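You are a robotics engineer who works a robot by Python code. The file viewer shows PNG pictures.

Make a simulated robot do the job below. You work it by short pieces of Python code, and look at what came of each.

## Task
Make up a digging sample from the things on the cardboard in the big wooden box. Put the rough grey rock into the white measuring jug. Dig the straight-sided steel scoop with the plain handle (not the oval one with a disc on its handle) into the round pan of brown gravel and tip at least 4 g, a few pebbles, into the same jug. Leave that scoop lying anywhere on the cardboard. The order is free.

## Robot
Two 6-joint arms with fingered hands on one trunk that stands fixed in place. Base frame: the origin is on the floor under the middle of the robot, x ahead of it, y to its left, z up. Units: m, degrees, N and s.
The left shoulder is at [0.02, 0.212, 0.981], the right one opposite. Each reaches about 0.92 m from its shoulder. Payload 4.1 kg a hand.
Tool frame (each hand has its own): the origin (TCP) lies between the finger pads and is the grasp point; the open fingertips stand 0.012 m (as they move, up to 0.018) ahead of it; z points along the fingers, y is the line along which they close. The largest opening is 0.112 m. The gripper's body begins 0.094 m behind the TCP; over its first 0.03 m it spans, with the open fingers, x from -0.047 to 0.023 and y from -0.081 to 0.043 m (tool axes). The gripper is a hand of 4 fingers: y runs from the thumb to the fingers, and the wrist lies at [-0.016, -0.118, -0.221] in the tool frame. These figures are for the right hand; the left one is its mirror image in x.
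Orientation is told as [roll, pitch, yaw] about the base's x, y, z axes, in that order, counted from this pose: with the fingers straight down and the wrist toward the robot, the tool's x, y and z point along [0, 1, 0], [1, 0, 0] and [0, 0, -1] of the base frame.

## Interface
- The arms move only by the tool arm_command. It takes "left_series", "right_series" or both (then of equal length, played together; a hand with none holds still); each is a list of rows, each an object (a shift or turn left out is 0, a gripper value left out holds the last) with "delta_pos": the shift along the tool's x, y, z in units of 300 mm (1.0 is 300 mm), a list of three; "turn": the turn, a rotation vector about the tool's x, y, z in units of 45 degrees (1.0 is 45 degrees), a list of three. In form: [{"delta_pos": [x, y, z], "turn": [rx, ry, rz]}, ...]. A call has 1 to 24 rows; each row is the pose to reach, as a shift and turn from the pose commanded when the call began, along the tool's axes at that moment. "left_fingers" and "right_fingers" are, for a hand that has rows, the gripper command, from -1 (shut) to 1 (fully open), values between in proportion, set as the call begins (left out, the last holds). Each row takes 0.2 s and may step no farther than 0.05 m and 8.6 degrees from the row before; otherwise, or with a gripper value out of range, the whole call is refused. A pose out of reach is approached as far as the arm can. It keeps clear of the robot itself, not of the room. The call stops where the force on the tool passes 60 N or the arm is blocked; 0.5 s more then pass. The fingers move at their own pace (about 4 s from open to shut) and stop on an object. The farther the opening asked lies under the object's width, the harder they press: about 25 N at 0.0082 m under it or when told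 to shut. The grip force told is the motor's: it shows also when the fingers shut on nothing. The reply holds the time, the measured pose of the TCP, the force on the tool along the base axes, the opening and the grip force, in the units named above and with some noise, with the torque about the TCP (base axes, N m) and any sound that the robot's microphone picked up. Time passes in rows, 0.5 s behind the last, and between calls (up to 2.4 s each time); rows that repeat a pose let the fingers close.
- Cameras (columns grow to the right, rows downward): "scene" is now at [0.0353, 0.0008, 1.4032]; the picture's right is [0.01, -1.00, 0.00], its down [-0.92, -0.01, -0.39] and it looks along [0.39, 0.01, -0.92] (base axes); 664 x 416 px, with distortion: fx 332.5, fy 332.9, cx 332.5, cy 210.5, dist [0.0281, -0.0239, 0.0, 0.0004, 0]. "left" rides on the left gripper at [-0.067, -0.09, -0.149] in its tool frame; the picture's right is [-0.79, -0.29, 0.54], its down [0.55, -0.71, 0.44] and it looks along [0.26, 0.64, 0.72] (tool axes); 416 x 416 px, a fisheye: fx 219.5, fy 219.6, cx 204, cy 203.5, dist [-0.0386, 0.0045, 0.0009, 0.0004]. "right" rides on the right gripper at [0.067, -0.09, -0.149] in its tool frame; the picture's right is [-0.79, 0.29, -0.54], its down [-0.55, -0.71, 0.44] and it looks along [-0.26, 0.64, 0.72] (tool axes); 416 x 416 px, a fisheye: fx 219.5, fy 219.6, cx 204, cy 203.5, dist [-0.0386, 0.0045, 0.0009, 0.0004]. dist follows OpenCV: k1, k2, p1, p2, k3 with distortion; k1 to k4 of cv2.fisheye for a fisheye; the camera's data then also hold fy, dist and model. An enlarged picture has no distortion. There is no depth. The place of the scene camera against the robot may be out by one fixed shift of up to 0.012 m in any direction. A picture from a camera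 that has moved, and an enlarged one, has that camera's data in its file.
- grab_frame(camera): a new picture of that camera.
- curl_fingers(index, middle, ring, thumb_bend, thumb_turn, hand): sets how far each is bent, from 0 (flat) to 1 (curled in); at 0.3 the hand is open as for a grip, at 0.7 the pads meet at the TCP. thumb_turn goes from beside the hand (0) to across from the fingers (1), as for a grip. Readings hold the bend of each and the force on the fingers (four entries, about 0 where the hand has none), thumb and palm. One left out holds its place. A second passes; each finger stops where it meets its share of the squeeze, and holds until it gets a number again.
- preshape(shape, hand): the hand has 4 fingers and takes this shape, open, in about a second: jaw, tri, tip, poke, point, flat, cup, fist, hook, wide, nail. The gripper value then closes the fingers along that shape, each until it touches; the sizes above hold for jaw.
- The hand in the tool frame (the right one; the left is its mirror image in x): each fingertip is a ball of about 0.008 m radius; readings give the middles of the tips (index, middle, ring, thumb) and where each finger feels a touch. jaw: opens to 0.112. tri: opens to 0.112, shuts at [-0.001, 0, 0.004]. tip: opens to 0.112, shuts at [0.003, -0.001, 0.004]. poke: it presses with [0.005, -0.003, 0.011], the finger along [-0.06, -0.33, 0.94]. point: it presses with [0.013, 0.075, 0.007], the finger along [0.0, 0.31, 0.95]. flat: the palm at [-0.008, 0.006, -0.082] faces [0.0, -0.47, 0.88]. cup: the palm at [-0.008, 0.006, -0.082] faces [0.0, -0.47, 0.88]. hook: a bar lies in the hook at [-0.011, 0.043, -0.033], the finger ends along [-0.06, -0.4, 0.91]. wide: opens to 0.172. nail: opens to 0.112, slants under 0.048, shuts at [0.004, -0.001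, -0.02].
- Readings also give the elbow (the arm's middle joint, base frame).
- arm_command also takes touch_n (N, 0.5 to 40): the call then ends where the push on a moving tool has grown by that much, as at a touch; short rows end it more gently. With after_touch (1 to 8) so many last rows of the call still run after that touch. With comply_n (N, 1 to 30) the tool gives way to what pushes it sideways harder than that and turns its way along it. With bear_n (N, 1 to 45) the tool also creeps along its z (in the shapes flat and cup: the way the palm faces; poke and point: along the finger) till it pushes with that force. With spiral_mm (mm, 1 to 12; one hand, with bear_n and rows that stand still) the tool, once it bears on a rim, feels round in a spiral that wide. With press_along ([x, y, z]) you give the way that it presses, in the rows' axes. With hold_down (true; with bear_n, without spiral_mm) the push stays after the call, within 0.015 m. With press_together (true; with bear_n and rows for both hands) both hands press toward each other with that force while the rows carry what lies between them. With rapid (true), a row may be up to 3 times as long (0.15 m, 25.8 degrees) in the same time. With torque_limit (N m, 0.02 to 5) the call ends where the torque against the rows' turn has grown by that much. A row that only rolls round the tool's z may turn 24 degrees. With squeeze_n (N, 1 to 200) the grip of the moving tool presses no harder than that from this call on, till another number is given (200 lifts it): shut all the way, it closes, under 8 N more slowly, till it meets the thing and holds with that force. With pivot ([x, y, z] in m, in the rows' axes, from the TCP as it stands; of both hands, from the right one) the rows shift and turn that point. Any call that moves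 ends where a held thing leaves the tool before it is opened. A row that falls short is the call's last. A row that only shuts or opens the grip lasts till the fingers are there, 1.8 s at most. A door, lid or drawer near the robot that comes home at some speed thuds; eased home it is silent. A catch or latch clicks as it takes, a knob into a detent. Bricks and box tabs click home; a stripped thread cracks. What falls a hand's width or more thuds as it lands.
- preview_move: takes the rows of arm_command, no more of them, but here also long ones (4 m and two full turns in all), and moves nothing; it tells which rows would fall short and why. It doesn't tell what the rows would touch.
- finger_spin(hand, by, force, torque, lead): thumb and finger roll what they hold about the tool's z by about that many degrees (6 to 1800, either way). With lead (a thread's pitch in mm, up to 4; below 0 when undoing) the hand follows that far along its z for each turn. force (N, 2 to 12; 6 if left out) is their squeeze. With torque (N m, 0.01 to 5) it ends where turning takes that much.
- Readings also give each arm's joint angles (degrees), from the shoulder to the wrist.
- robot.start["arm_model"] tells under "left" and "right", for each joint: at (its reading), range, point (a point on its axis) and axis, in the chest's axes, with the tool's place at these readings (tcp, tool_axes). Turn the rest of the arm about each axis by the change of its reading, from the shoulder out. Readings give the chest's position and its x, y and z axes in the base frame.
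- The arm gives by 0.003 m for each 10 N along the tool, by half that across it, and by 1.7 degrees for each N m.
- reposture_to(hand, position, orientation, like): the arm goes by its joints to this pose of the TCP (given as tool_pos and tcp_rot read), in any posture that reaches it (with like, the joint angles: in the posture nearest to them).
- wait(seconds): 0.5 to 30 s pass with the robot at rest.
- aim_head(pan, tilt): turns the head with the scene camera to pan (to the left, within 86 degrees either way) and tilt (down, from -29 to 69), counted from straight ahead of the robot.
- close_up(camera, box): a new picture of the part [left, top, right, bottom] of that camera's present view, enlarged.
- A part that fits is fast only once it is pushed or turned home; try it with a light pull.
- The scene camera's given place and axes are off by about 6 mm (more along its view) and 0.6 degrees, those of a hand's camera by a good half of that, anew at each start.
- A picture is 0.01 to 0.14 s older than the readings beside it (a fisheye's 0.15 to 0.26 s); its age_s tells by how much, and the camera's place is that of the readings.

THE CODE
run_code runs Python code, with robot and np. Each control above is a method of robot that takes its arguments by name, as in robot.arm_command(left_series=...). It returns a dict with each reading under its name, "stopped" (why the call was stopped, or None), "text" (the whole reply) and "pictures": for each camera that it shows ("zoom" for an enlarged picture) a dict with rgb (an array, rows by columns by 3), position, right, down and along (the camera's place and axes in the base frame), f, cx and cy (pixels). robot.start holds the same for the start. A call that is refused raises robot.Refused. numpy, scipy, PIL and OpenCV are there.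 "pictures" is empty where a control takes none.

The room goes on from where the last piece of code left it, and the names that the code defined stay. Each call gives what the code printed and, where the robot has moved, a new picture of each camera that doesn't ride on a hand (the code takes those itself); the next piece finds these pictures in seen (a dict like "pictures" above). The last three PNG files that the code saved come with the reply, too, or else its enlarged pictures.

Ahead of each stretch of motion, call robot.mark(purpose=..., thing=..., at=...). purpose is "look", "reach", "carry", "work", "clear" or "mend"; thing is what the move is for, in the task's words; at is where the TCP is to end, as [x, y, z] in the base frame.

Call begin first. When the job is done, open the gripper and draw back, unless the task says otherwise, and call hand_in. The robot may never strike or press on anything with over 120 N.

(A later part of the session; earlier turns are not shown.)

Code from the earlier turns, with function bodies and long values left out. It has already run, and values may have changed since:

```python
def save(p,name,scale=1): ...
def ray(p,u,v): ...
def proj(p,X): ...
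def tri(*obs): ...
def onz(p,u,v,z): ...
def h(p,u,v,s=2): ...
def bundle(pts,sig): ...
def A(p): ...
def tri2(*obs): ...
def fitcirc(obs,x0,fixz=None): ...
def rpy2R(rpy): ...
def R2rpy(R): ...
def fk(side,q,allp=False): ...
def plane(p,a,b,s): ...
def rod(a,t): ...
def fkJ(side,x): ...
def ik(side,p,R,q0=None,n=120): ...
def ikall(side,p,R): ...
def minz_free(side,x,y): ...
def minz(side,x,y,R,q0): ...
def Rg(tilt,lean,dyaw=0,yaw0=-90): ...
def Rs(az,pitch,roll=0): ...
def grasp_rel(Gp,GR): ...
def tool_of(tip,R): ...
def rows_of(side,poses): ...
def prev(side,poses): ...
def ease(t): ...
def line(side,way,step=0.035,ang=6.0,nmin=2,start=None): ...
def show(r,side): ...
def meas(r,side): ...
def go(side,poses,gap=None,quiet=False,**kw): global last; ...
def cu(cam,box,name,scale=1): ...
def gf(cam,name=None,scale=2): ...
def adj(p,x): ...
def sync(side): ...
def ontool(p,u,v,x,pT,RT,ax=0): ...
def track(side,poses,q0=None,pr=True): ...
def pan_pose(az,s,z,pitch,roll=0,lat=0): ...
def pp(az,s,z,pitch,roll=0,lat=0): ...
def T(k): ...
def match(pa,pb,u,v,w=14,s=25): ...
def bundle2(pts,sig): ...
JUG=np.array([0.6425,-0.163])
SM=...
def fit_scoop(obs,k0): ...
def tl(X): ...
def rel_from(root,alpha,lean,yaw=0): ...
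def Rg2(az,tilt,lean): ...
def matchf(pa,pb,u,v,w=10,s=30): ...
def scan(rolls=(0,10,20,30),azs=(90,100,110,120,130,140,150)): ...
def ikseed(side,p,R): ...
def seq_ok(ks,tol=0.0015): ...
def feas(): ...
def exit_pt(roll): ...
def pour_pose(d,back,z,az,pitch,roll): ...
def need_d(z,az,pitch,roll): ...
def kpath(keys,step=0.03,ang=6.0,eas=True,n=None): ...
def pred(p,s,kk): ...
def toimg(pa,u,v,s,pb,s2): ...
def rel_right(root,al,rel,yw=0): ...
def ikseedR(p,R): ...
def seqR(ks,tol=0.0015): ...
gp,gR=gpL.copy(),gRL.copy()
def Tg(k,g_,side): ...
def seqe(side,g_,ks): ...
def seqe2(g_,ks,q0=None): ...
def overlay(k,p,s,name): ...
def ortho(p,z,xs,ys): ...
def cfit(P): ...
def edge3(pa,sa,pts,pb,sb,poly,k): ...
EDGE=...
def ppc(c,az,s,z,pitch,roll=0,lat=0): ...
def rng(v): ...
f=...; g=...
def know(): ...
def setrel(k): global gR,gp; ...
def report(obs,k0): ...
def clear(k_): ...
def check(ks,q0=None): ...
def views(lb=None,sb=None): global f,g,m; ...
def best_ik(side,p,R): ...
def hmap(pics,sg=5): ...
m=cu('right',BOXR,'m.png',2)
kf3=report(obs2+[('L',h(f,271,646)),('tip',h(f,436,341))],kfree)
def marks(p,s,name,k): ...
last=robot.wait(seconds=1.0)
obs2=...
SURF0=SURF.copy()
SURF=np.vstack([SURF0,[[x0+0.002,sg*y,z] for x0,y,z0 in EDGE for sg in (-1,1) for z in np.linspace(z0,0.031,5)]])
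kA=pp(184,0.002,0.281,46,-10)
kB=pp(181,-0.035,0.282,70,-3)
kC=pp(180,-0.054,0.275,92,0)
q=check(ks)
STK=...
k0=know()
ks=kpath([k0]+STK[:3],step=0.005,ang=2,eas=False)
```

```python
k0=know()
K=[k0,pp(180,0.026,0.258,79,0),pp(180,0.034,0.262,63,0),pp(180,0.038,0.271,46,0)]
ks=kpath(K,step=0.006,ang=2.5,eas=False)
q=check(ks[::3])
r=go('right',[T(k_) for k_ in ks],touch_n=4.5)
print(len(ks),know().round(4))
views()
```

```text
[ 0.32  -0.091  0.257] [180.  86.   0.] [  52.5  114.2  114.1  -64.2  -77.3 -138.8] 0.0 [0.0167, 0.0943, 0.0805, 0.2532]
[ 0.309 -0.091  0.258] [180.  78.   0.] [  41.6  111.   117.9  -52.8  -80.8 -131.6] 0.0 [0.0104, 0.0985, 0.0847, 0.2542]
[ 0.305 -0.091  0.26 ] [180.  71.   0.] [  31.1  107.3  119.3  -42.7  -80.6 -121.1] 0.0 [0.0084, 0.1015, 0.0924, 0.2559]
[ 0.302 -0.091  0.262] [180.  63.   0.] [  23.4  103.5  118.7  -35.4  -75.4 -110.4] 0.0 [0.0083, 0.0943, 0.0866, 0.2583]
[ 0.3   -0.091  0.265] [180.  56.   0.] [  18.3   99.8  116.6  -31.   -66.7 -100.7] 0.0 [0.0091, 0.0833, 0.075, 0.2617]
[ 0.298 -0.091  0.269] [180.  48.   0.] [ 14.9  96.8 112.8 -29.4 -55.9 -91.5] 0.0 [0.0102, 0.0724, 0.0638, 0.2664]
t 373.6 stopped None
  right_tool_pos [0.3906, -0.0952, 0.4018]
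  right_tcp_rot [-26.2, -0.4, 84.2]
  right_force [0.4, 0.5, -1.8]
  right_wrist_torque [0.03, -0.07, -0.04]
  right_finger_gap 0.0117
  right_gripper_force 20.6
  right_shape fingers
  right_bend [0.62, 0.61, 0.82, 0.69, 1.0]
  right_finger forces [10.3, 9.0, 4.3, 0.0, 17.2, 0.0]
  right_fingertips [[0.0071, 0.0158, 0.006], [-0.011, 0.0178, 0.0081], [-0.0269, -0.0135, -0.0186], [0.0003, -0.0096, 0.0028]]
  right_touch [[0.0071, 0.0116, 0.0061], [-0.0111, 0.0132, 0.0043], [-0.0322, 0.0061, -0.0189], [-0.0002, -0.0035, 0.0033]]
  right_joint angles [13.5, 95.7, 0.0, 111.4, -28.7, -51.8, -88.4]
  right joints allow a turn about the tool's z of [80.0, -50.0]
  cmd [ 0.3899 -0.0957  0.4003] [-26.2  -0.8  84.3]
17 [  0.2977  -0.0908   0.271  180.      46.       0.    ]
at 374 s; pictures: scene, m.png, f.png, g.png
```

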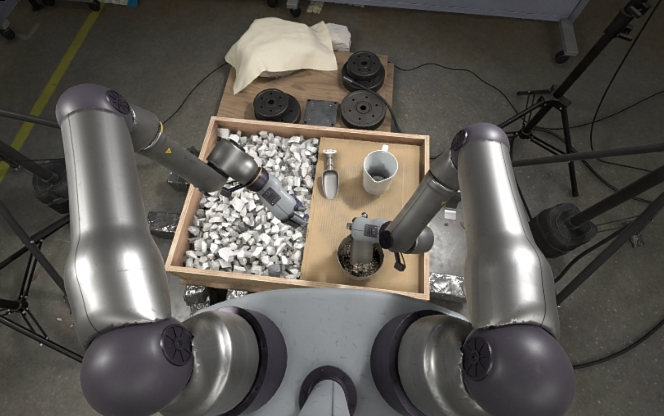

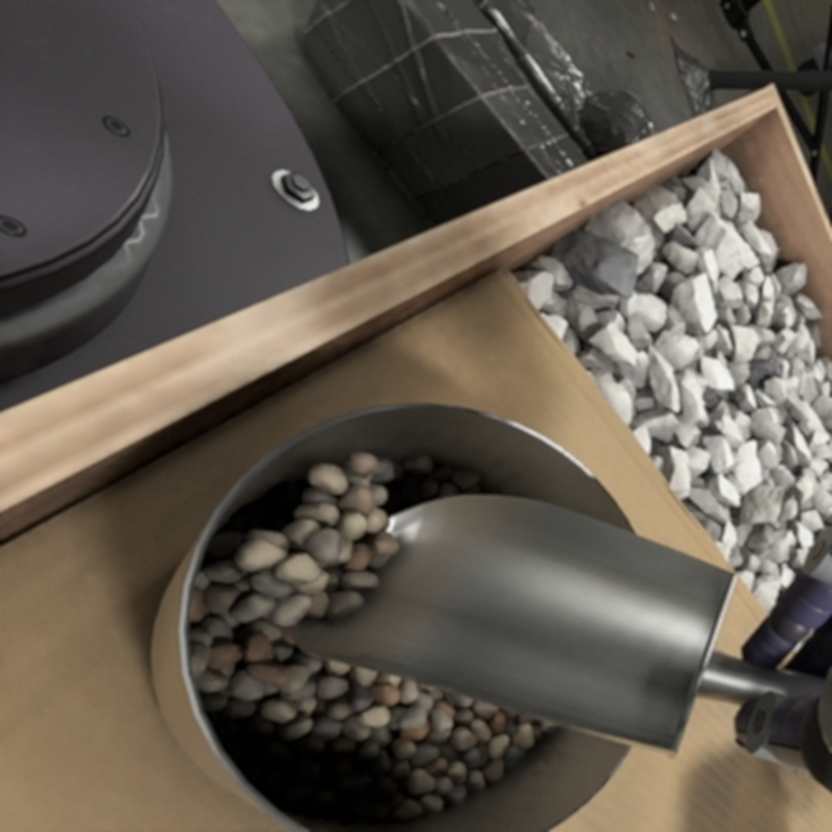

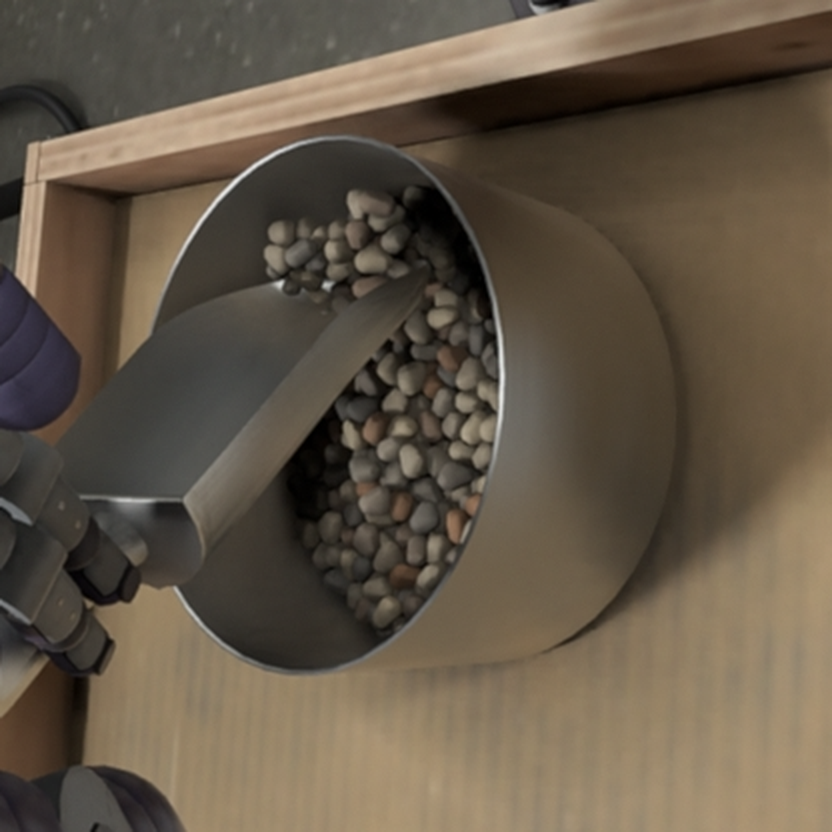

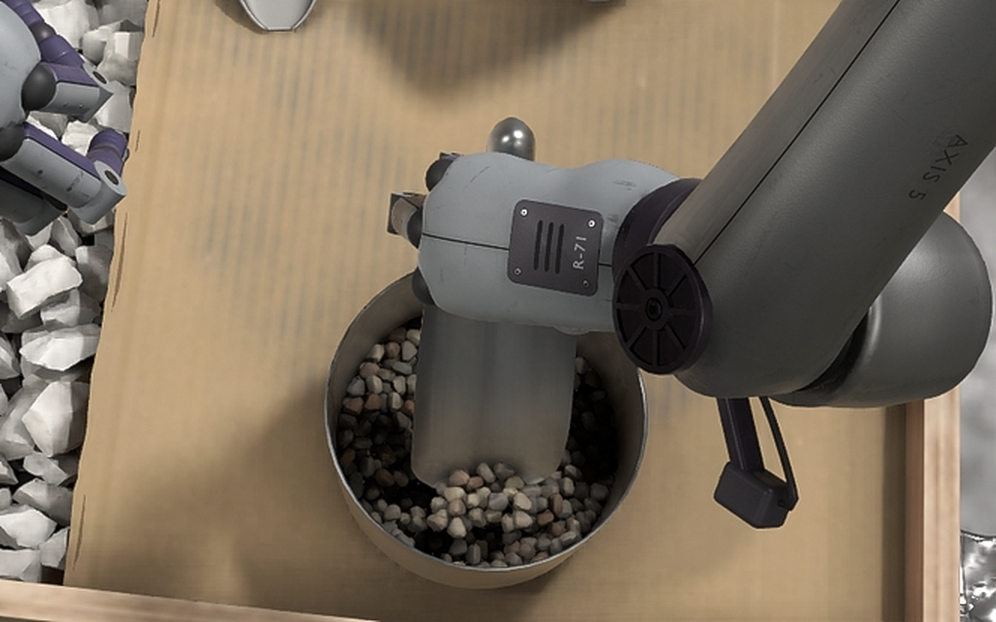

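```python
k0=know()
K=[k0,pp(180,0.030,0.298,36,0),pp(180,0.015,0.345,22,0)]
ks=kpath(K,step=0.011,ang=3)
q=check(ks)
robot.mark(purpose='carry',thing='scoop of brown gravel, to the white measuring jug',at=[float(v) for v in T(K[-1])[0]])
r=go('right',[T(k_) for k_ in ks])
views()
```

```text
[ 0.299 -0.091  0.276] [180.  44.   0.] [ 13.2  94.9 110.3 -29.6 -48.7 -85.6] 0.0 [0.0133, 0.0691, 0.0596, 0.2732]
[ 0.301 -0.091  0.283] [180.  41.   0.] [ 12.1  93.5 108.8 -30.4 -44.1 -81.4] 0.0 [0.0171, 0.0703, 0.0598, 0.2808]
[ 0.304 -0.091  0.293] [180.  38.   0.] [ 11.1  92.  106.7 -32.3 -38.4 -75.9] 0.0 [0.0219, 0.0731, 0.0614, 0.2906]
[ 0.308 -0.091  0.304] [180.  34.   0.] [ 10.3  90.7 104.3 -35.7 -32.5 -69. ] 0.0 [0.0288, 0.0777, 0.065, 0.3018]
[ 0.311 -0.091  0.316] [180.  30.   0.] [  9.9  89.6 101.8 -41.3 -26.8 -60.5] 0.0 [0.0395, 0.0835, 0.0701, 0.3138]
[ 0.315 -0.091  0.327] [180.  27.   0.] [  9.9  88.9  99.5 -49.3 -22.2 -50.4] 0.0 [0.047, 0.0899, 0.0761, 0.3256]
[ 0.318 -0.091  0.338] [180.  24.   0.] [ 10.5  88.4  97.5 -59.1 -18.9 -39.4] 0.0 [0.0543, 0.0958, 0.0819, 0.3359]
[ 0.321 -0.091  0.345] [180.  22.   0.] [ 11.2  88.3  95.9 -68.6 -17.  -29.4] 0.0 [0.0595, 0.1003, 0.0863, 0.3435]
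t 376.6 stopped None
  right_tool_pos [0.4591, -0.0952, 0.426]
  right_tcp_rot [-2.2, 1.7, 84.5]
  right_force [-0.8, -0.4, -1.7]
  right_wrist_torque [-0.02, -0.04, -0.02]
  right_finger_gap 0.0117
  right_gripper_force 19.0
  right_shape fingers
  right_bend [0.63, 0.63, 0.84, 0.69, 1.0]
  right_finger forces [10.2, 8.0, 3.6, 0.1, 16.4, 0.0]
  right_fingertips [[0.0071, 0.0151, 0.0064], [-0.0113, 0.0164, 0.0081], [-0.0267, -0.0178, -0.0217], [0.0004, -0.0112, 0.004]]
  right_touch [[0.0071, 0.0105, 0.006], [-0.0102, 0.0123, 0.0041], [-0.0323, 0.0046, -0.0215], [0.0011, -0.0048, 0.0036]]
  right_joint angles [11.2, 88.1, 0.0, 95.8, -69.4, -16.7, -28.5]
  right joints allow a turn about the tool's z of [270.0, 0.0]
  cmd [ 0.4575 -0.0957  0.4256] [-2.4  1.6 84.5]
at 377 s; pictures: scene, m.png, f.png, g.png
```

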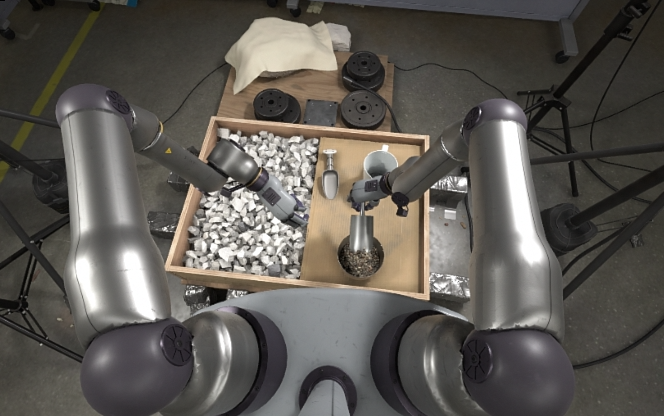

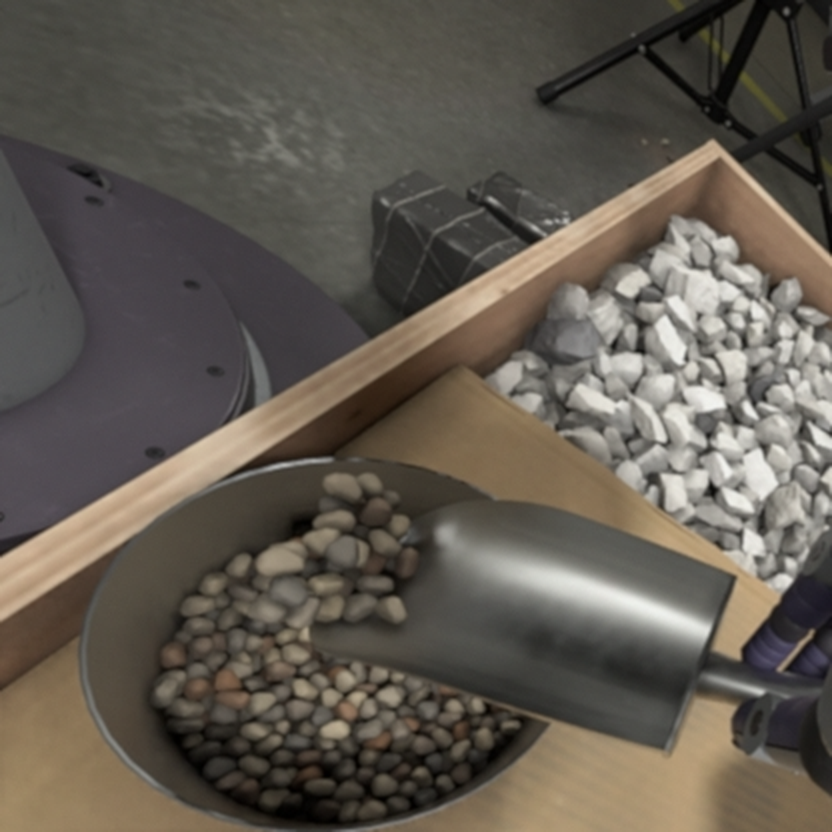

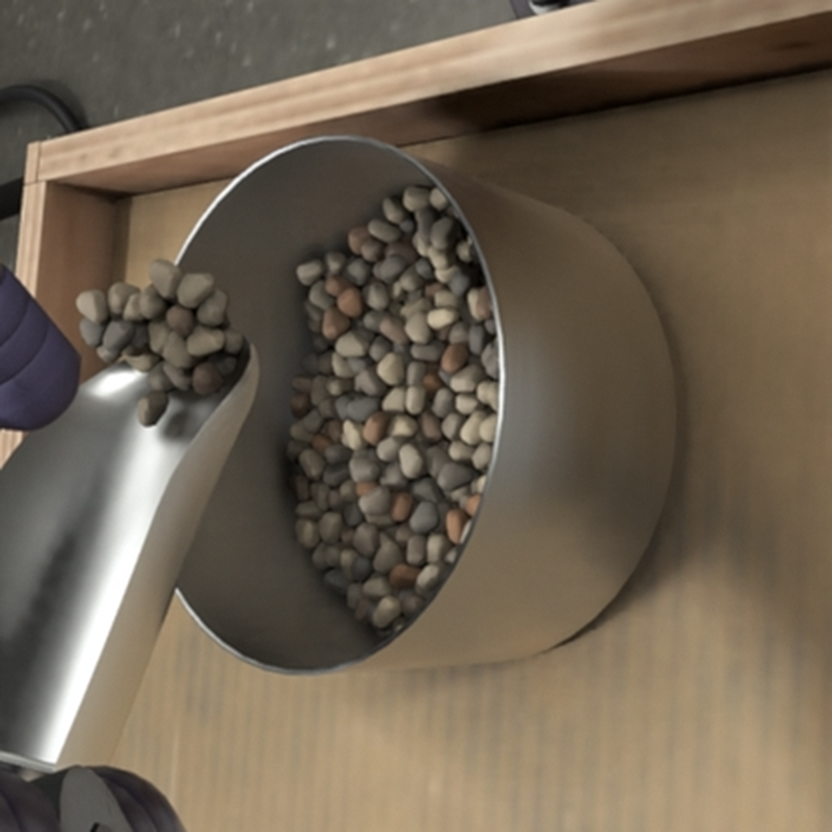

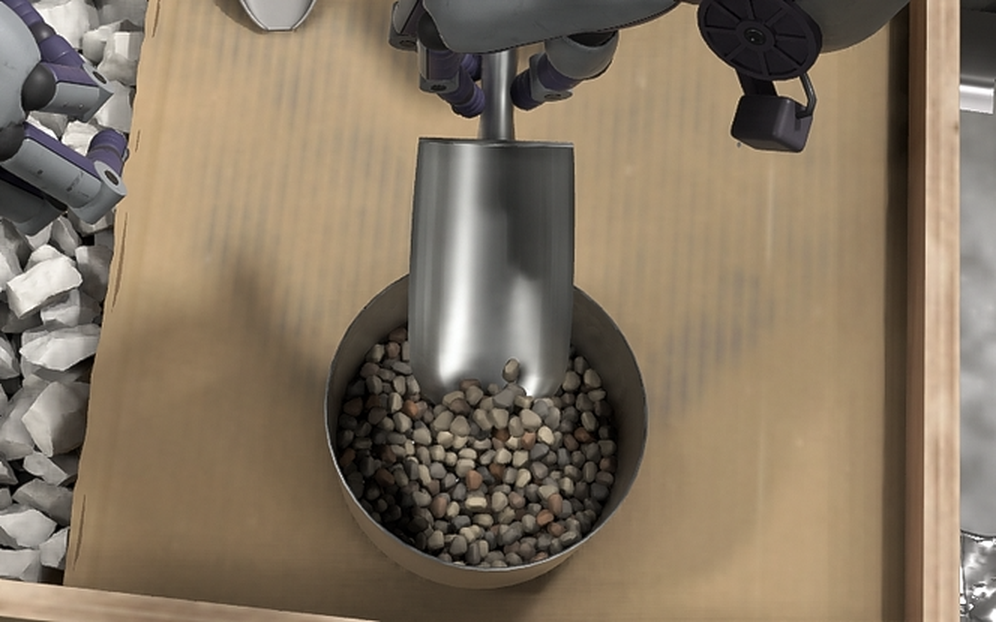

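```python
j1=cu('left',[178,305,258,385],'z1.png',2); j2=cu('scene',[350,135,410,200],'z2.png',1.6); j3=cu('right',[45,160,115,230],'z3.png',2)
EX=np.array([0.004,0,0.031])
def pj(az,pi,z,roll=0,off=(0,0)): return [*(np.array([JUG[0]+off[0],JUG[1]+off[1],z])-Rs(az,pi,roll)@EX),az,pi,roll]
for pi in (30,45,60,75,90,105,120,130):
    row=[]
    for az in range(100,201,10):
        q,e=ikseed('right',*T(pj(az,pi,0.42 if pi<70 else 0.39)))
        if e>5e-4: q,e=ik('right',*T(pj(az,pi,0.42 if pi<70 else 0.39)),[10,105,0,95,-20,-100,-110],100)
        row.append('%4d/%4d/%4d'%(q[1],q[4],q[5]) if e<5e-4 else '      --      ')
    print(pi,'|'.join(row))
```

```text
30   84/  92/  -9|      --      |      --      |      --      |      --      |      --      |      --      |      --      |      --      |      --      |      --      
45   83/  62/ -30|  83/  57/ -22|  84/  57/ -13|      --      |  87/ -11/  -5|  88/ -62/ -10|  94/-123/ -20|      --      |      --      |      --      |      --      
60   86/  61/ -48|  84/  50/ -43|  83/  38/ -39|  82/  25/ -35|  82/   9/ -31|  82/  -8/ -28|  82/ -28/ -26|  83/ -52/ -26|  85/ -79/ -28|  89/-107/ -34|  98/-131/ -49
75   97/  63/ -63|  95/  50/ -60|  92/  37/ -59|  90/  24/ -58|  88/  10/ -57|  87/  -3/ -55|  86/ -18/ -52|  85/ -33/ -48|  85/ -51/ -45|  86/ -72/ -44|  89/ -95/ -46
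90  110/  64/ -74| 105/  52/ -74| 101/  39/ -75|  98/  26/ -77|  96/  11/ -79|  94/  -2/ -79|  91/ -17/ -76|  89/ -33/ -72|  88/ -48/ -66|  87/ -66/ -61|  89/ -85/ -59
105       --      |      --      | 114/  39/ -86| 110/  26/ -91| 107/  11/ -95| 104/  -5/ -98| 101/ -23/ -96|  97/ -40/ -90|  95/ -56/ -82|  94/ -72/ -75|  95/ -89/ -72
120       --      |      --      |      --      |      --      |      --      | 117/ -12/-109| 112/ -34/-108| 108/ -53/-100| 106/ -69/ -92| 105/ -84/ -87| 106/ -98/ -86
130       --      |      --      |      --      |      --      |      --      |      --      |      --      | 118/ -62/-104| 115/ -78/ -97| 115/ -91/ -94|      --
at 381 s; pictures: z1.png, z2.png, z3.png
```

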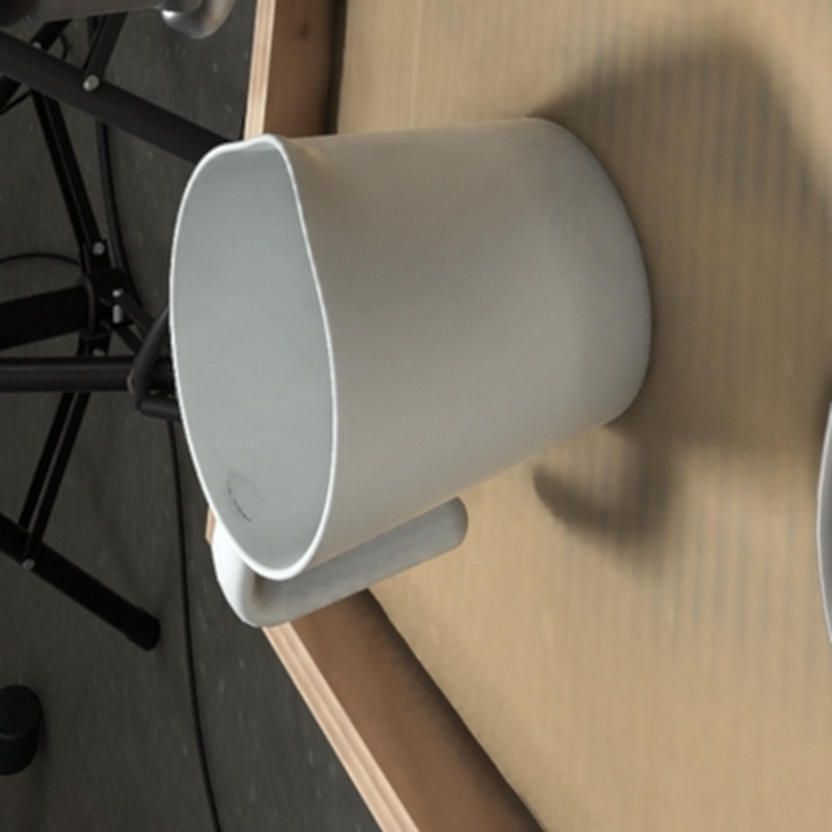

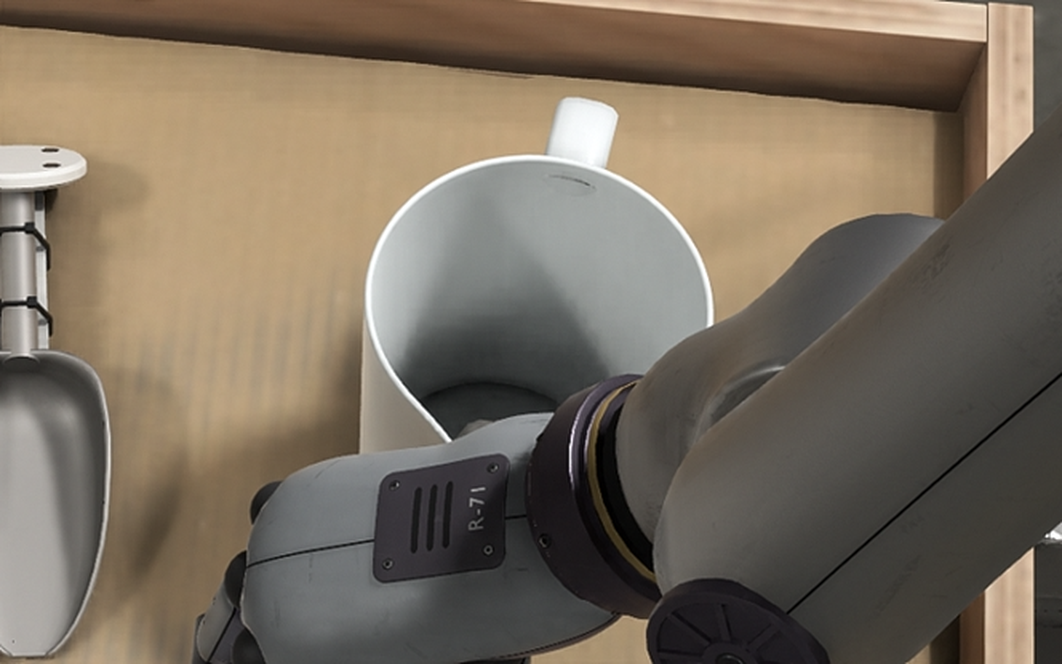

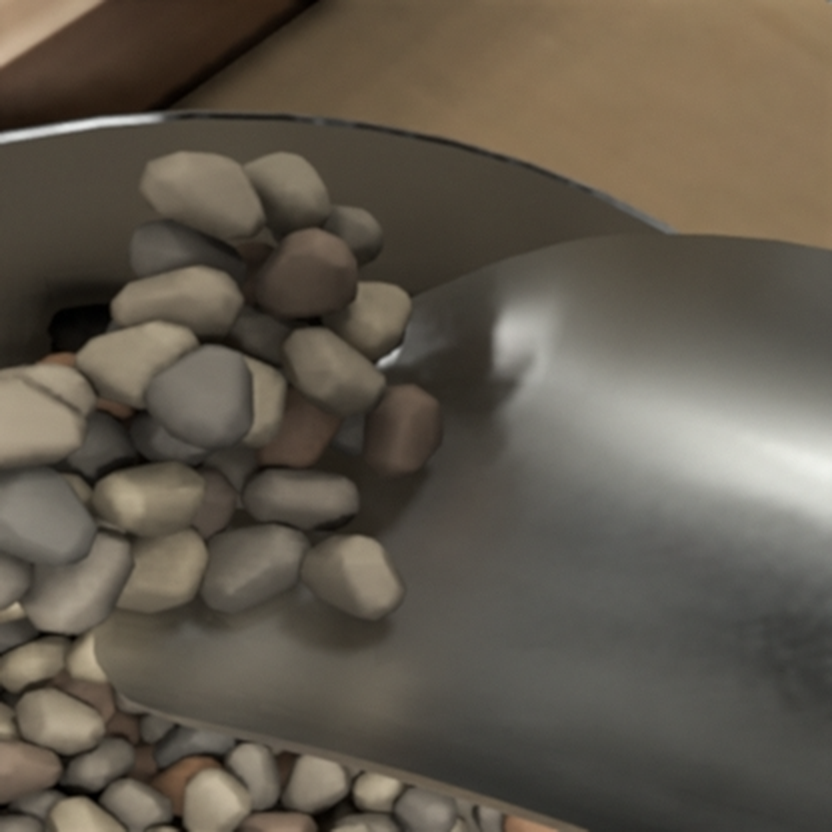

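```python
oj=[h(j2,u,v,1.6) for u,v in [(367,295),(385,232),(450,174),(530,157),(610,172),(680,225),(711,305),(385,365)]]+[h(j1,u,v) for u,v in [(171,300),(180,410),(215,520),(275,577),(323,530),(334,420),(185,195)]]
print(fitcirc(oj,[*JUG,0.381,0.058]),JUG)
obs2=[('L',h(m,735,575)),('R',h(m,668,753)),('L',h(g,418,139,1.5)),('R',h(g,574,145,1.5))]
print(know().round(4),[(n,(proj(A(p),know()[:3]+Rs(*know()[3:])@SM[n])[0]-[u,v]).round(1)) for n,(p,u,v) in obs2])
k0=know()
K=[k0,[0.355,-0.096,0.395,178,42,0],[0.52,-0.135,0.418,168,50,0],pj(162,54,0.425)]
ks=kpath(K,step=0.022,ang=3.5)
print(len(ks)); q=check(ks)
KP=[K[-1],pj(165,75,0.40),pj(169,95,0.388),pj(174,112,0.383),pj(177,124,0.383)]
ks2=kpath(KP,step=0.02,ang=4); check(ks2[::2]+ks2[-1:],q)
print(prev('right',[T(k_) for k_ in ks[::3]+ks2[::2]+ks2[-1:]])['text'])
```

```text
(array([ 0.6384, -0.1613,  0.3894,  0.0585]), np.float64(0.001)) [ 0.6425 -0.163 ]
[  0.3207  -0.0908   0.345  180.      22.       0.    ] [('L', array([-0.5, -1.9])), ('R', array([0.5, 0.5])), ('L', array([3.2, 4.6])), ('R', array([1.7, 1.5]))]
21
[ 0.321 -0.091  0.351] [180.  24.   0.] [  9.6  86.3  99.7 -57.3 -19.3 -40.6] 0.0 [0.0634, 0.11, 0.0966, 0.3495]
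[ 0.323 -0.091  0.358] [180.  27.   0.] [  8.2  84.3 103.8 -47.7 -22.6 -50.5] 0.0 [0.0685, 0.1225, 0.1091, 0.3567]
[ 0.326 -0.092  0.367] [180.  31.   0.] [  7.2  82.2 108.  -40.3 -26.8 -58.5] 0.0 [0.075, 0.1368, 0.1231, 0.3646]
[ 0.332 -0.092  0.375] [179.  34.   0.] [  6.4  80.3 112.  -35.  -31.3 -64.8] 0.0 [0.082, 0.1519, 0.1376, 0.373]
[ 0.339 -0.093  0.384] [179.  38.   0.] [  5.9  78.7 115.4 -31.3 -35.6 -69.5] 0.0 [0.0882, 0.1665, 0.1517, 0.3811]
[ 0.348 -0.095  0.391] [178.  40.   0.] [  5.5  77.4 118.  -29.1 -39.3 -72.6] 0.0 [0.0922, 0.1794, 0.164, 0.3882]
[ 0.358 -0.097  0.396] [178.  43.   0.] [  5.3  76.4 119.2 -27.8 -41.4 -74.2] 0.0 [0.093, 0.1898, 0.1738, 0.3938]
[ 0.375 -0.1    0.402] [177.  44.   0.] [  5.4  75.4 118.9 -27.4 -42.2 -74.4] 0.0 [0.09, 0.2007, 0.184, 0.3988]
[ 0.398 -0.105  0.407] [175.  46.   0.] [  5.6  74.4 117.3 -27.3 -41.6 -73.6] 0.0 [0.0874, 0.2141, 0.1966, 0.4037]
[ 0.426 -0.112  0.411] [173.  47.   0.] [  5.9  73.7 114.4 -27.6 -40.1 -72. ] 0.0 [0.0914, 0.2301, 0.2122, 0.408]
[ 0.456 -0.119  0.414] [172.  48.   0.] [  6.2  73.3 110.6 -28.2 -37.9 -69.9] 0.0 [0.1041, 0.2486, 0.2303, 0.4115]
[ 0.486 -0.127  0.417] [170.  49.   0.] [  6.6  73.3 106.3 -28.9 -35.5 -67.6] 0.0 [0.1228, 0.2681, 0.2496, 0.4139]
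[ 0.514 -0.134  0.418] [168.  50.   0.] [  6.9  73.8 101.9 -29.9 -33.2 -65.4] 0.0 [0.1421, 0.2865, 0.2681, 0.4149]
[ 0.539 -0.14   0.418] [167.  51.   0.] [  7.1  74.6  97.6 -31.1 -31.2 -63.4] 0.0 [0.1582, 0.3032, 0.2849, 0.4149]
[ 0.563 -0.145  0.418] [166.  51.   0.] [  7.4  75.6  93.3 -32.5 -29.2 -61.2] 0.0 [0.175, 0.3197, 0.3015, 0.4145]
[ 0.585 -0.151  0.417] [165.  52.   0.] [  7.7  76.8  88.8 -34.3 -27.2 -58.8] 0.0 [0.1922, 0.3358, 0.3178, 0.4139]
[ 0.606 -0.156  0.416] [164.  53.   0.] [  8.   78.1  84.3 -36.6 -25.2 -55.9] 0.0 [0.209, 0.3512, 0.3334, 0.4129]
[ 0.625 -0.161  0.415] [163.  53.   0.] [  8.3  79.6  79.8 -39.4 -23.3 -52.6] 0.0 [0.2249, 0.3653, 0.3477, 0.4116]
[ 0.642 -0.165  0.413] [163.  53.   0.] [  8.7  81.2  75.4 -42.7 -21.6 -49. ] 0.0 [0.2393, 0.3781, 0.3606, 0.41]
[ 0.657 -0.169  0.412] [162.  54.   0.] [  9.1  82.8  71.4 -46.5 -20.2 -44.9] 0.0 [0.2518, 0.3891, 0.3718, 0.4084]
[ 0.669 -0.171  0.41 ] [162.  54.   0.] [  9.5  84.3  67.7 -50.5 -19.  -40.8] 0.0 [0.2622, 0.3981, 0.381, 0.4068]
[ 0.669 -0.171  0.408] [162.  56.   0.] [  8.9  83.7  70.2 -43.  -21.6 -49.4] 0.0 [0.2608, 0.3945, 0.3776, 0.4044]
[ 0.671 -0.171  0.402] [163.  63.   0.] [  8.2  83.   76.6 -31.3 -30.5 -65. ] 0.0 [0.2576, 0.3837, 0.3679, 0.3986]
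[ 0.672 -0.171  0.397] [164.  71.   0.] [  8.4  83.4  83.8 -25.9 -43.4 -76.8] 0.0 [0.2544, 0.3688, 0.3543, 0.3933]
[ 0.672 -0.171  0.395] [166.  80.   0.] [  9.5  85.4  90.3 -25.5 -58.3 -86.4] 0.0 [0.2517, 0.351, 0.3383, 0.3915]
[ 0.672 -0.17   0.395] [168.  89.   0.] [ 11.8  89.4  94.1 -29.3 -72.4 -95.2] 0.0 [0.2499, 0.3304, 0.3197, 0.3908]
[ 0.672 -0.168  0.395] [170.  99.   0.] [  15.8   94.6   94.4  -36.9  -83.5 -103.6] 0.0 [0.2487, 0.3085, 0.3002, 0.3862]
[ 0.671 -0.167  0.397] [173. 108.   0.] [  21.2   99.9   91.8  -47.5  -90.2 -111. ] 0.0 [0.2463, 0.2873, 0.2813, 0.3838]
[ 0.669 -0.165  0.4  ] [175. 116.   0.] [  26.6  105.1   86.5  -57.9  -93.9 -116. ] 0.0 [0.241, 0.2684, 0.2645, 0.3826]
[ 0.667 -0.165  0.402] [176. 122.   0.] [  30.7  109.7   80.1  -66.   -95.8 -118.4] 0.0 [0.2343, 0.2537, 0.2516, 0.3827]
[ 0.666 -0.164  0.404] [177. 124.   0.] [  32.2  111.5   77.1  -68.9  -96.5 -118.8] 0.0 [0.2313, 0.2483, 0.2468, 0.383]
every row is in reach
right fingertips at the last pose, as now bent (base frame): [[0.568, -0.148, 0.518], [0.566, -0.149, 0.536], [0.531, -0.181, 0.54], [0.563, -0.174, 0.52]]
at 383 s; pictures: scene
```

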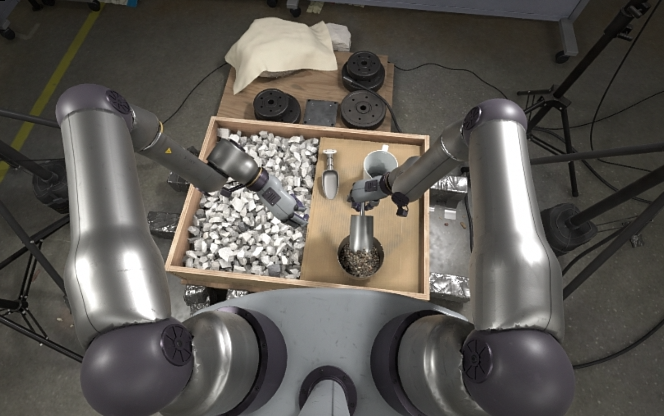

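```python
K=[k0,[0.355,-0.096,0.398,178,42,0],[0.52,-0.135,0.424,168,50,0],pj(162,54,0.431)]
ks=kpath(K,step=0.021,ang=3.5); print(len(ks))
robot.mark(purpose='carry',thing='scoop of brown gravel, to the white measuring jug',at=[float(v) for v in T(K[-1])[0]])
r=go('right',[T(k_) for k_ in ks])
LJ=[150,290,260,400]; SJ=[335,110,435,205]
views(LJ,SJ)
```

```text
22
t 388.3 stopped None
  right_tool_pos [0.7376, -0.1977, 0.5575]
  right_tcp_rot [-34.1, -1.5, 66.6]
  right_force [0.0, 0.6, -0.7]
  right_wrist_torque [-0.03, -0.01, 0.01]
  right_finger_gap 0.0117
  right_gripper_force 18.9
  right_shape fingers
  right_bend [0.62, 0.63, 0.84, 0.69, 1.0]
  right_finger forces [10.3, 8.0, 2.4, 0.1, 16.6, 0.1]
  right_fingertips [[0.0071, 0.0151, 0.0064], [-0.0113, 0.0164, 0.0081], [-0.0267, -0.0178, -0.0217], [0.0004, -0.0112, 0.004]]
  right_touch [[0.0073, 0.01, 0.006], [-0.01, 0.0122, 0.0041], [-0.0336, 0.004, -0.0222], [0.0008, -0.0045, 0.0037]]
  right_joint angles [9.3, 83.3, 0.0, 68.6, -50.8, -18.7, -40.3]
  right joints allow a turn about the tool's z of [140.0, 0.0]
  cmd [ 0.7368 -0.1987  0.5569] [-34.2  -1.6  66.5]
at 389 s; pictures: scene, m.png, f.png, g.png
```

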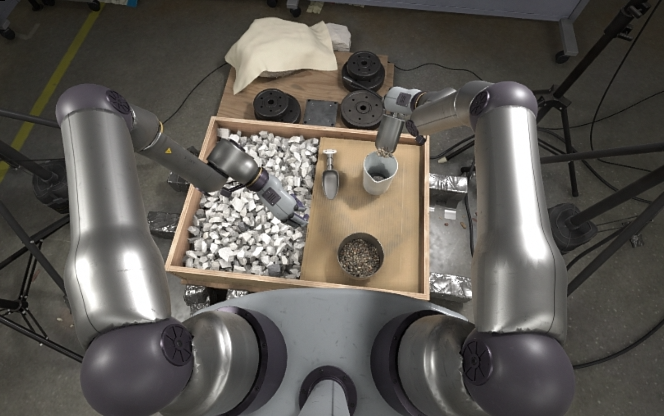

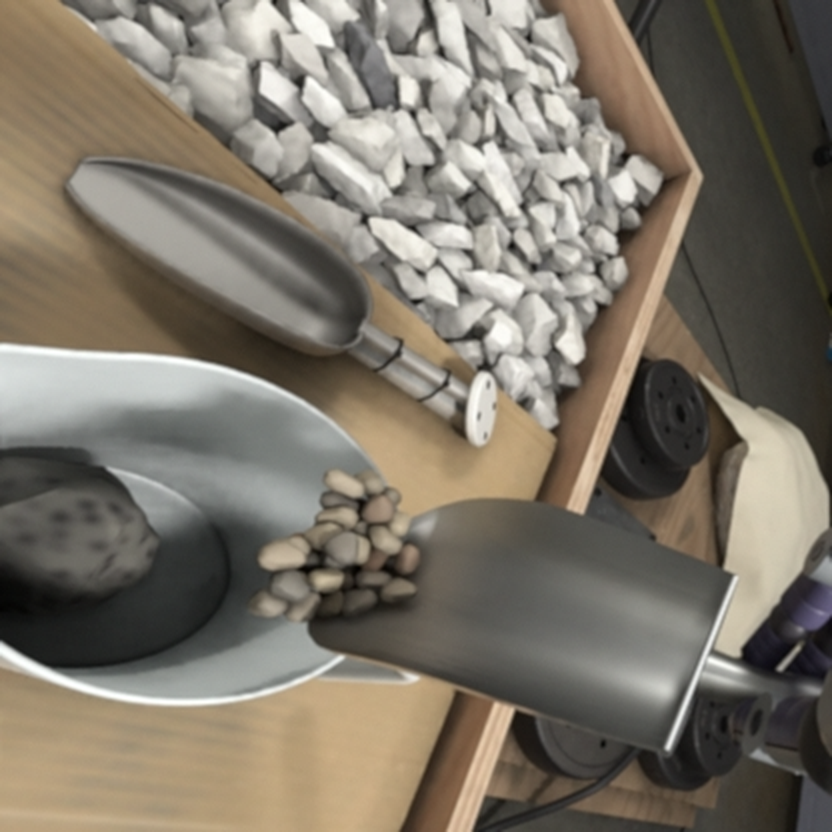

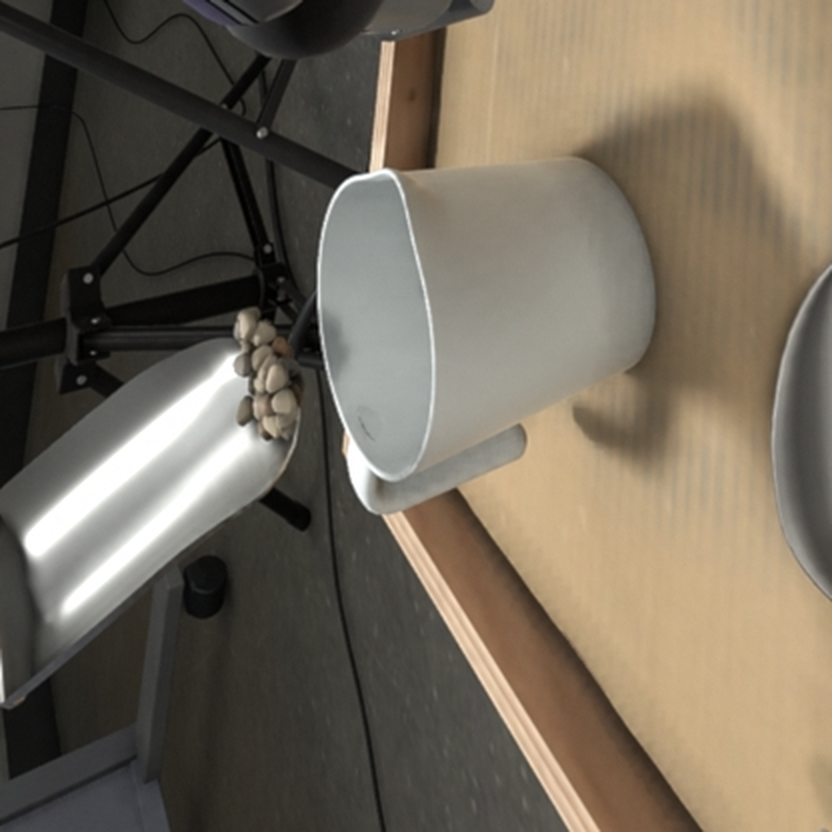

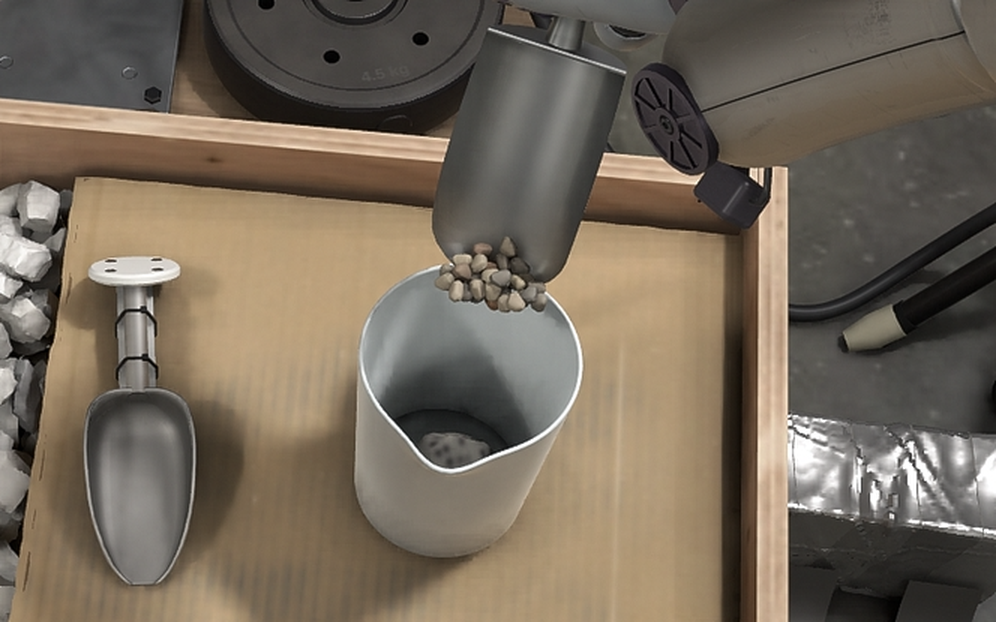

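```python
k0=know(); Rk=Rs(*k0[3:])
for a_,b_,c_ in [((457,291),(284,402),(344,484)),((516,301),(246,326),(283,555))]:
    X,e=tri2(h(g,*a_,1.5),h(f,*b_),h(m,*c_)); print(X,e,(Rk.T@(X-k0[:3])).round(4))
oj=[h(g,u,v,1.5) for u,v in [(360,355),(372,312),(410,277),(560,308),(581,360),(570,403),(540,437)]]+[h(f,u,v) for u,v in [(318,290),(327,370),(360,455),(395,479),(427,440),(433,370)]]+[h(m,u,v) for u,v in [(250,377),(330,420),(300,680),(200,703),(100,696)]]
print(fitcirc(oj,[*JUG,0.381,0.058]))
```

```text
[ 0.649  -0.147   0.4378] [0.0019, 0.0052, 0.0039] [-0.0022 -0.0172  0.034 ]
[ 0.6365 -0.1775  0.4462] [0.0007, 0.0008, 0.0014] [-0.0076  0.0156  0.0409]
(array([ 0.6388, -0.1622,  0.3888,  0.0583]), np.float64(0.0017))
at 389 s; pictures: none, as the robot has not moved
```

```python
import inspect
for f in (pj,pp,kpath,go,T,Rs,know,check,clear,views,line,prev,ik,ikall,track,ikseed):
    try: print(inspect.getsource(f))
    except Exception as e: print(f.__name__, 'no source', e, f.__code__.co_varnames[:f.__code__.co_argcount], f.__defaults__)
print(know(), JUG)
print(last['text'])
```

```text
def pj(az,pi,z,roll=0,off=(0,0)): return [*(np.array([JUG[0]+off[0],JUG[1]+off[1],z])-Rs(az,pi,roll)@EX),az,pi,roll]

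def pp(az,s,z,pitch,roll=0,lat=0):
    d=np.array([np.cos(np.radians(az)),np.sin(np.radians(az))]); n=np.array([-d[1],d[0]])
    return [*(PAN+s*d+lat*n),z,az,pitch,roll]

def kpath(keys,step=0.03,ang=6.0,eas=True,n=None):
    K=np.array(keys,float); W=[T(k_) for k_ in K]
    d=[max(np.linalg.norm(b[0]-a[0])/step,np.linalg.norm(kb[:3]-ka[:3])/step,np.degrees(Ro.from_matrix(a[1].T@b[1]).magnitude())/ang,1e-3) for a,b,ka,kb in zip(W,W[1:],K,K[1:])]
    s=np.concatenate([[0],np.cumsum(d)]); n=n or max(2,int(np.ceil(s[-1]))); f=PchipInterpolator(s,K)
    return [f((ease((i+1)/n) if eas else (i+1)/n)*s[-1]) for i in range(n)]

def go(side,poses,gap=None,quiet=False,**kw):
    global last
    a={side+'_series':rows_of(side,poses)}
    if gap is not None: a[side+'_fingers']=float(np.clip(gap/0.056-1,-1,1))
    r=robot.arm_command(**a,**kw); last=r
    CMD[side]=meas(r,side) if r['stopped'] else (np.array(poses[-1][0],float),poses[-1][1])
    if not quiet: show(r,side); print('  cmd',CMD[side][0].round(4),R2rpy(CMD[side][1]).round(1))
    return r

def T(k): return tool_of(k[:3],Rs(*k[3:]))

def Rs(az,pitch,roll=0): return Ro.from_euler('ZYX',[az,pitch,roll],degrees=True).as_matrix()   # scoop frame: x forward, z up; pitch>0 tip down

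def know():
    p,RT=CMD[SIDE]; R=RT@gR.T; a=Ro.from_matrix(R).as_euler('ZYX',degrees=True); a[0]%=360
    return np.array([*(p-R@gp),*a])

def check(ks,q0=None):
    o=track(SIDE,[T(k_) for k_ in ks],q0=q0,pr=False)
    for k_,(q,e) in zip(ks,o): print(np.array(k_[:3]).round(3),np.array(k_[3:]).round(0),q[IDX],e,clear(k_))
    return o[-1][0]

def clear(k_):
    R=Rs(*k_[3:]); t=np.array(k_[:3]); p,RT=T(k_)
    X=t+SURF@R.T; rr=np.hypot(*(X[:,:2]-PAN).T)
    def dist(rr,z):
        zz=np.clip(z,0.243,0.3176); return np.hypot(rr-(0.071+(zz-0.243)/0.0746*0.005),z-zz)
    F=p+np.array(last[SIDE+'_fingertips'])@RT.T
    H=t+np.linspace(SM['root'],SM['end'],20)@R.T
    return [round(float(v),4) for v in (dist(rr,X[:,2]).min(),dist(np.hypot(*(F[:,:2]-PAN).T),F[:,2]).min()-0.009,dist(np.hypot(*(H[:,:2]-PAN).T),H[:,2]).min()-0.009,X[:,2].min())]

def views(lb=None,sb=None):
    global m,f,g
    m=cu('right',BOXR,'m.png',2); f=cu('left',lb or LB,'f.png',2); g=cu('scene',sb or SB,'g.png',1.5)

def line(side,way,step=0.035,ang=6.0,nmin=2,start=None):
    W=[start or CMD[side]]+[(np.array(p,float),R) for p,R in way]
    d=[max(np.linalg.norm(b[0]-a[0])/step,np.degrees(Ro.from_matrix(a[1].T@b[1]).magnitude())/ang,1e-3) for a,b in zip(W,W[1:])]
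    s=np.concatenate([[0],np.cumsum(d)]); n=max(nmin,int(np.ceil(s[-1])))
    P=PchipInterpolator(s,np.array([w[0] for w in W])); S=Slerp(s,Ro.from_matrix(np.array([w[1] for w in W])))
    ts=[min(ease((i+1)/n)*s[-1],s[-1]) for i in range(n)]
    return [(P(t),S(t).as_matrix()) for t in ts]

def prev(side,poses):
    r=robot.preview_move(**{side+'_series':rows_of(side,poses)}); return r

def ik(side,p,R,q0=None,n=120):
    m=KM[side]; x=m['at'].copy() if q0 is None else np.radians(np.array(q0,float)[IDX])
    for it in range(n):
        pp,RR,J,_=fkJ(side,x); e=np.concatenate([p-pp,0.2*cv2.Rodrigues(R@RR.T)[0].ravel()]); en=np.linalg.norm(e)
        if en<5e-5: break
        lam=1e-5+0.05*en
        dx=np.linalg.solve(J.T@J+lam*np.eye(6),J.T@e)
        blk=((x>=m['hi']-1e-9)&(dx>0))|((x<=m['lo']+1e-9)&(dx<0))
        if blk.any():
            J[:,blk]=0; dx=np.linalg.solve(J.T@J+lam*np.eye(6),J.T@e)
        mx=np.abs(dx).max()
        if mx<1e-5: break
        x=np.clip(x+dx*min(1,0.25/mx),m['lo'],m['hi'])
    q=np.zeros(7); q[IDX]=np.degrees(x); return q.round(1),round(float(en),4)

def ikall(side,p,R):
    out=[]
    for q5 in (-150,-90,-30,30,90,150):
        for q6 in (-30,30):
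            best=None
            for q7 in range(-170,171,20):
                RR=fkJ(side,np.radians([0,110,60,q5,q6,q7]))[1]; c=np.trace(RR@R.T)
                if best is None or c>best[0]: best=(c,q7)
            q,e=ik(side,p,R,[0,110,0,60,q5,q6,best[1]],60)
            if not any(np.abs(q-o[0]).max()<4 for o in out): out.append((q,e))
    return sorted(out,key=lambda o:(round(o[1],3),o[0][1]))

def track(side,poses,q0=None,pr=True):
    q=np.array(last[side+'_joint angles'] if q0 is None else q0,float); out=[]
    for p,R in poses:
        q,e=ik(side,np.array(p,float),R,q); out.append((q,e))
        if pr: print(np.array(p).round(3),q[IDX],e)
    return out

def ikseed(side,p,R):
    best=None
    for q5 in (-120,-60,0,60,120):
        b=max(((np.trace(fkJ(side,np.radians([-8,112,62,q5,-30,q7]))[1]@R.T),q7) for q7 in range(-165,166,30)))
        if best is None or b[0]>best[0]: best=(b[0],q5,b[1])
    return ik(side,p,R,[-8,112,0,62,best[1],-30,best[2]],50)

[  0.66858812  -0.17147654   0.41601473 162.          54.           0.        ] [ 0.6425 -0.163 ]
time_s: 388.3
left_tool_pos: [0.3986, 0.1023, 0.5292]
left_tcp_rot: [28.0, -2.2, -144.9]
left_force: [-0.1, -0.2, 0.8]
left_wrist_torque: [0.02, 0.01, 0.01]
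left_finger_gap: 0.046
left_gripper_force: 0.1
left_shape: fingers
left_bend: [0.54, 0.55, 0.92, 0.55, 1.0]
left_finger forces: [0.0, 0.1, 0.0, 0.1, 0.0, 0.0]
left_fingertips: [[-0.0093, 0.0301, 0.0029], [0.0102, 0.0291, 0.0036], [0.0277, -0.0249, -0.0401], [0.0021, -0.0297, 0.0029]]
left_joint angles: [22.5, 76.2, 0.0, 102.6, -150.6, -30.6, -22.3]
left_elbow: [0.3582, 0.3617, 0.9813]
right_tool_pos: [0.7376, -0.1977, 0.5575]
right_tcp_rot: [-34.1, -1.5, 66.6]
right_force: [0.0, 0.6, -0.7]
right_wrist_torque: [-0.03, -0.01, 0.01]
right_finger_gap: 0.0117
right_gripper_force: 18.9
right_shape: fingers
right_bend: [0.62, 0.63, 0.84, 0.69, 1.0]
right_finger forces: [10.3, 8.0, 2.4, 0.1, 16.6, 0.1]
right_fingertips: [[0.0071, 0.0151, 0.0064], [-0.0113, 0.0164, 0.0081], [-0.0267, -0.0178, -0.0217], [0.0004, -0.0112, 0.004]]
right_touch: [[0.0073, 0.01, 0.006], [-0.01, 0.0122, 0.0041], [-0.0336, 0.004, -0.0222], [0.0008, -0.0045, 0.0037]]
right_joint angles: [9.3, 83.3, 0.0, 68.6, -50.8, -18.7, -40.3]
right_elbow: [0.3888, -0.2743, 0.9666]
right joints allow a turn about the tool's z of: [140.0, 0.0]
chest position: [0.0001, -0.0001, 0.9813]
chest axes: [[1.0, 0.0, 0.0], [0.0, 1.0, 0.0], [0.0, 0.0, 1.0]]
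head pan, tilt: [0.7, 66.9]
at 389 s; pictures: none, as the robot has not moved
```

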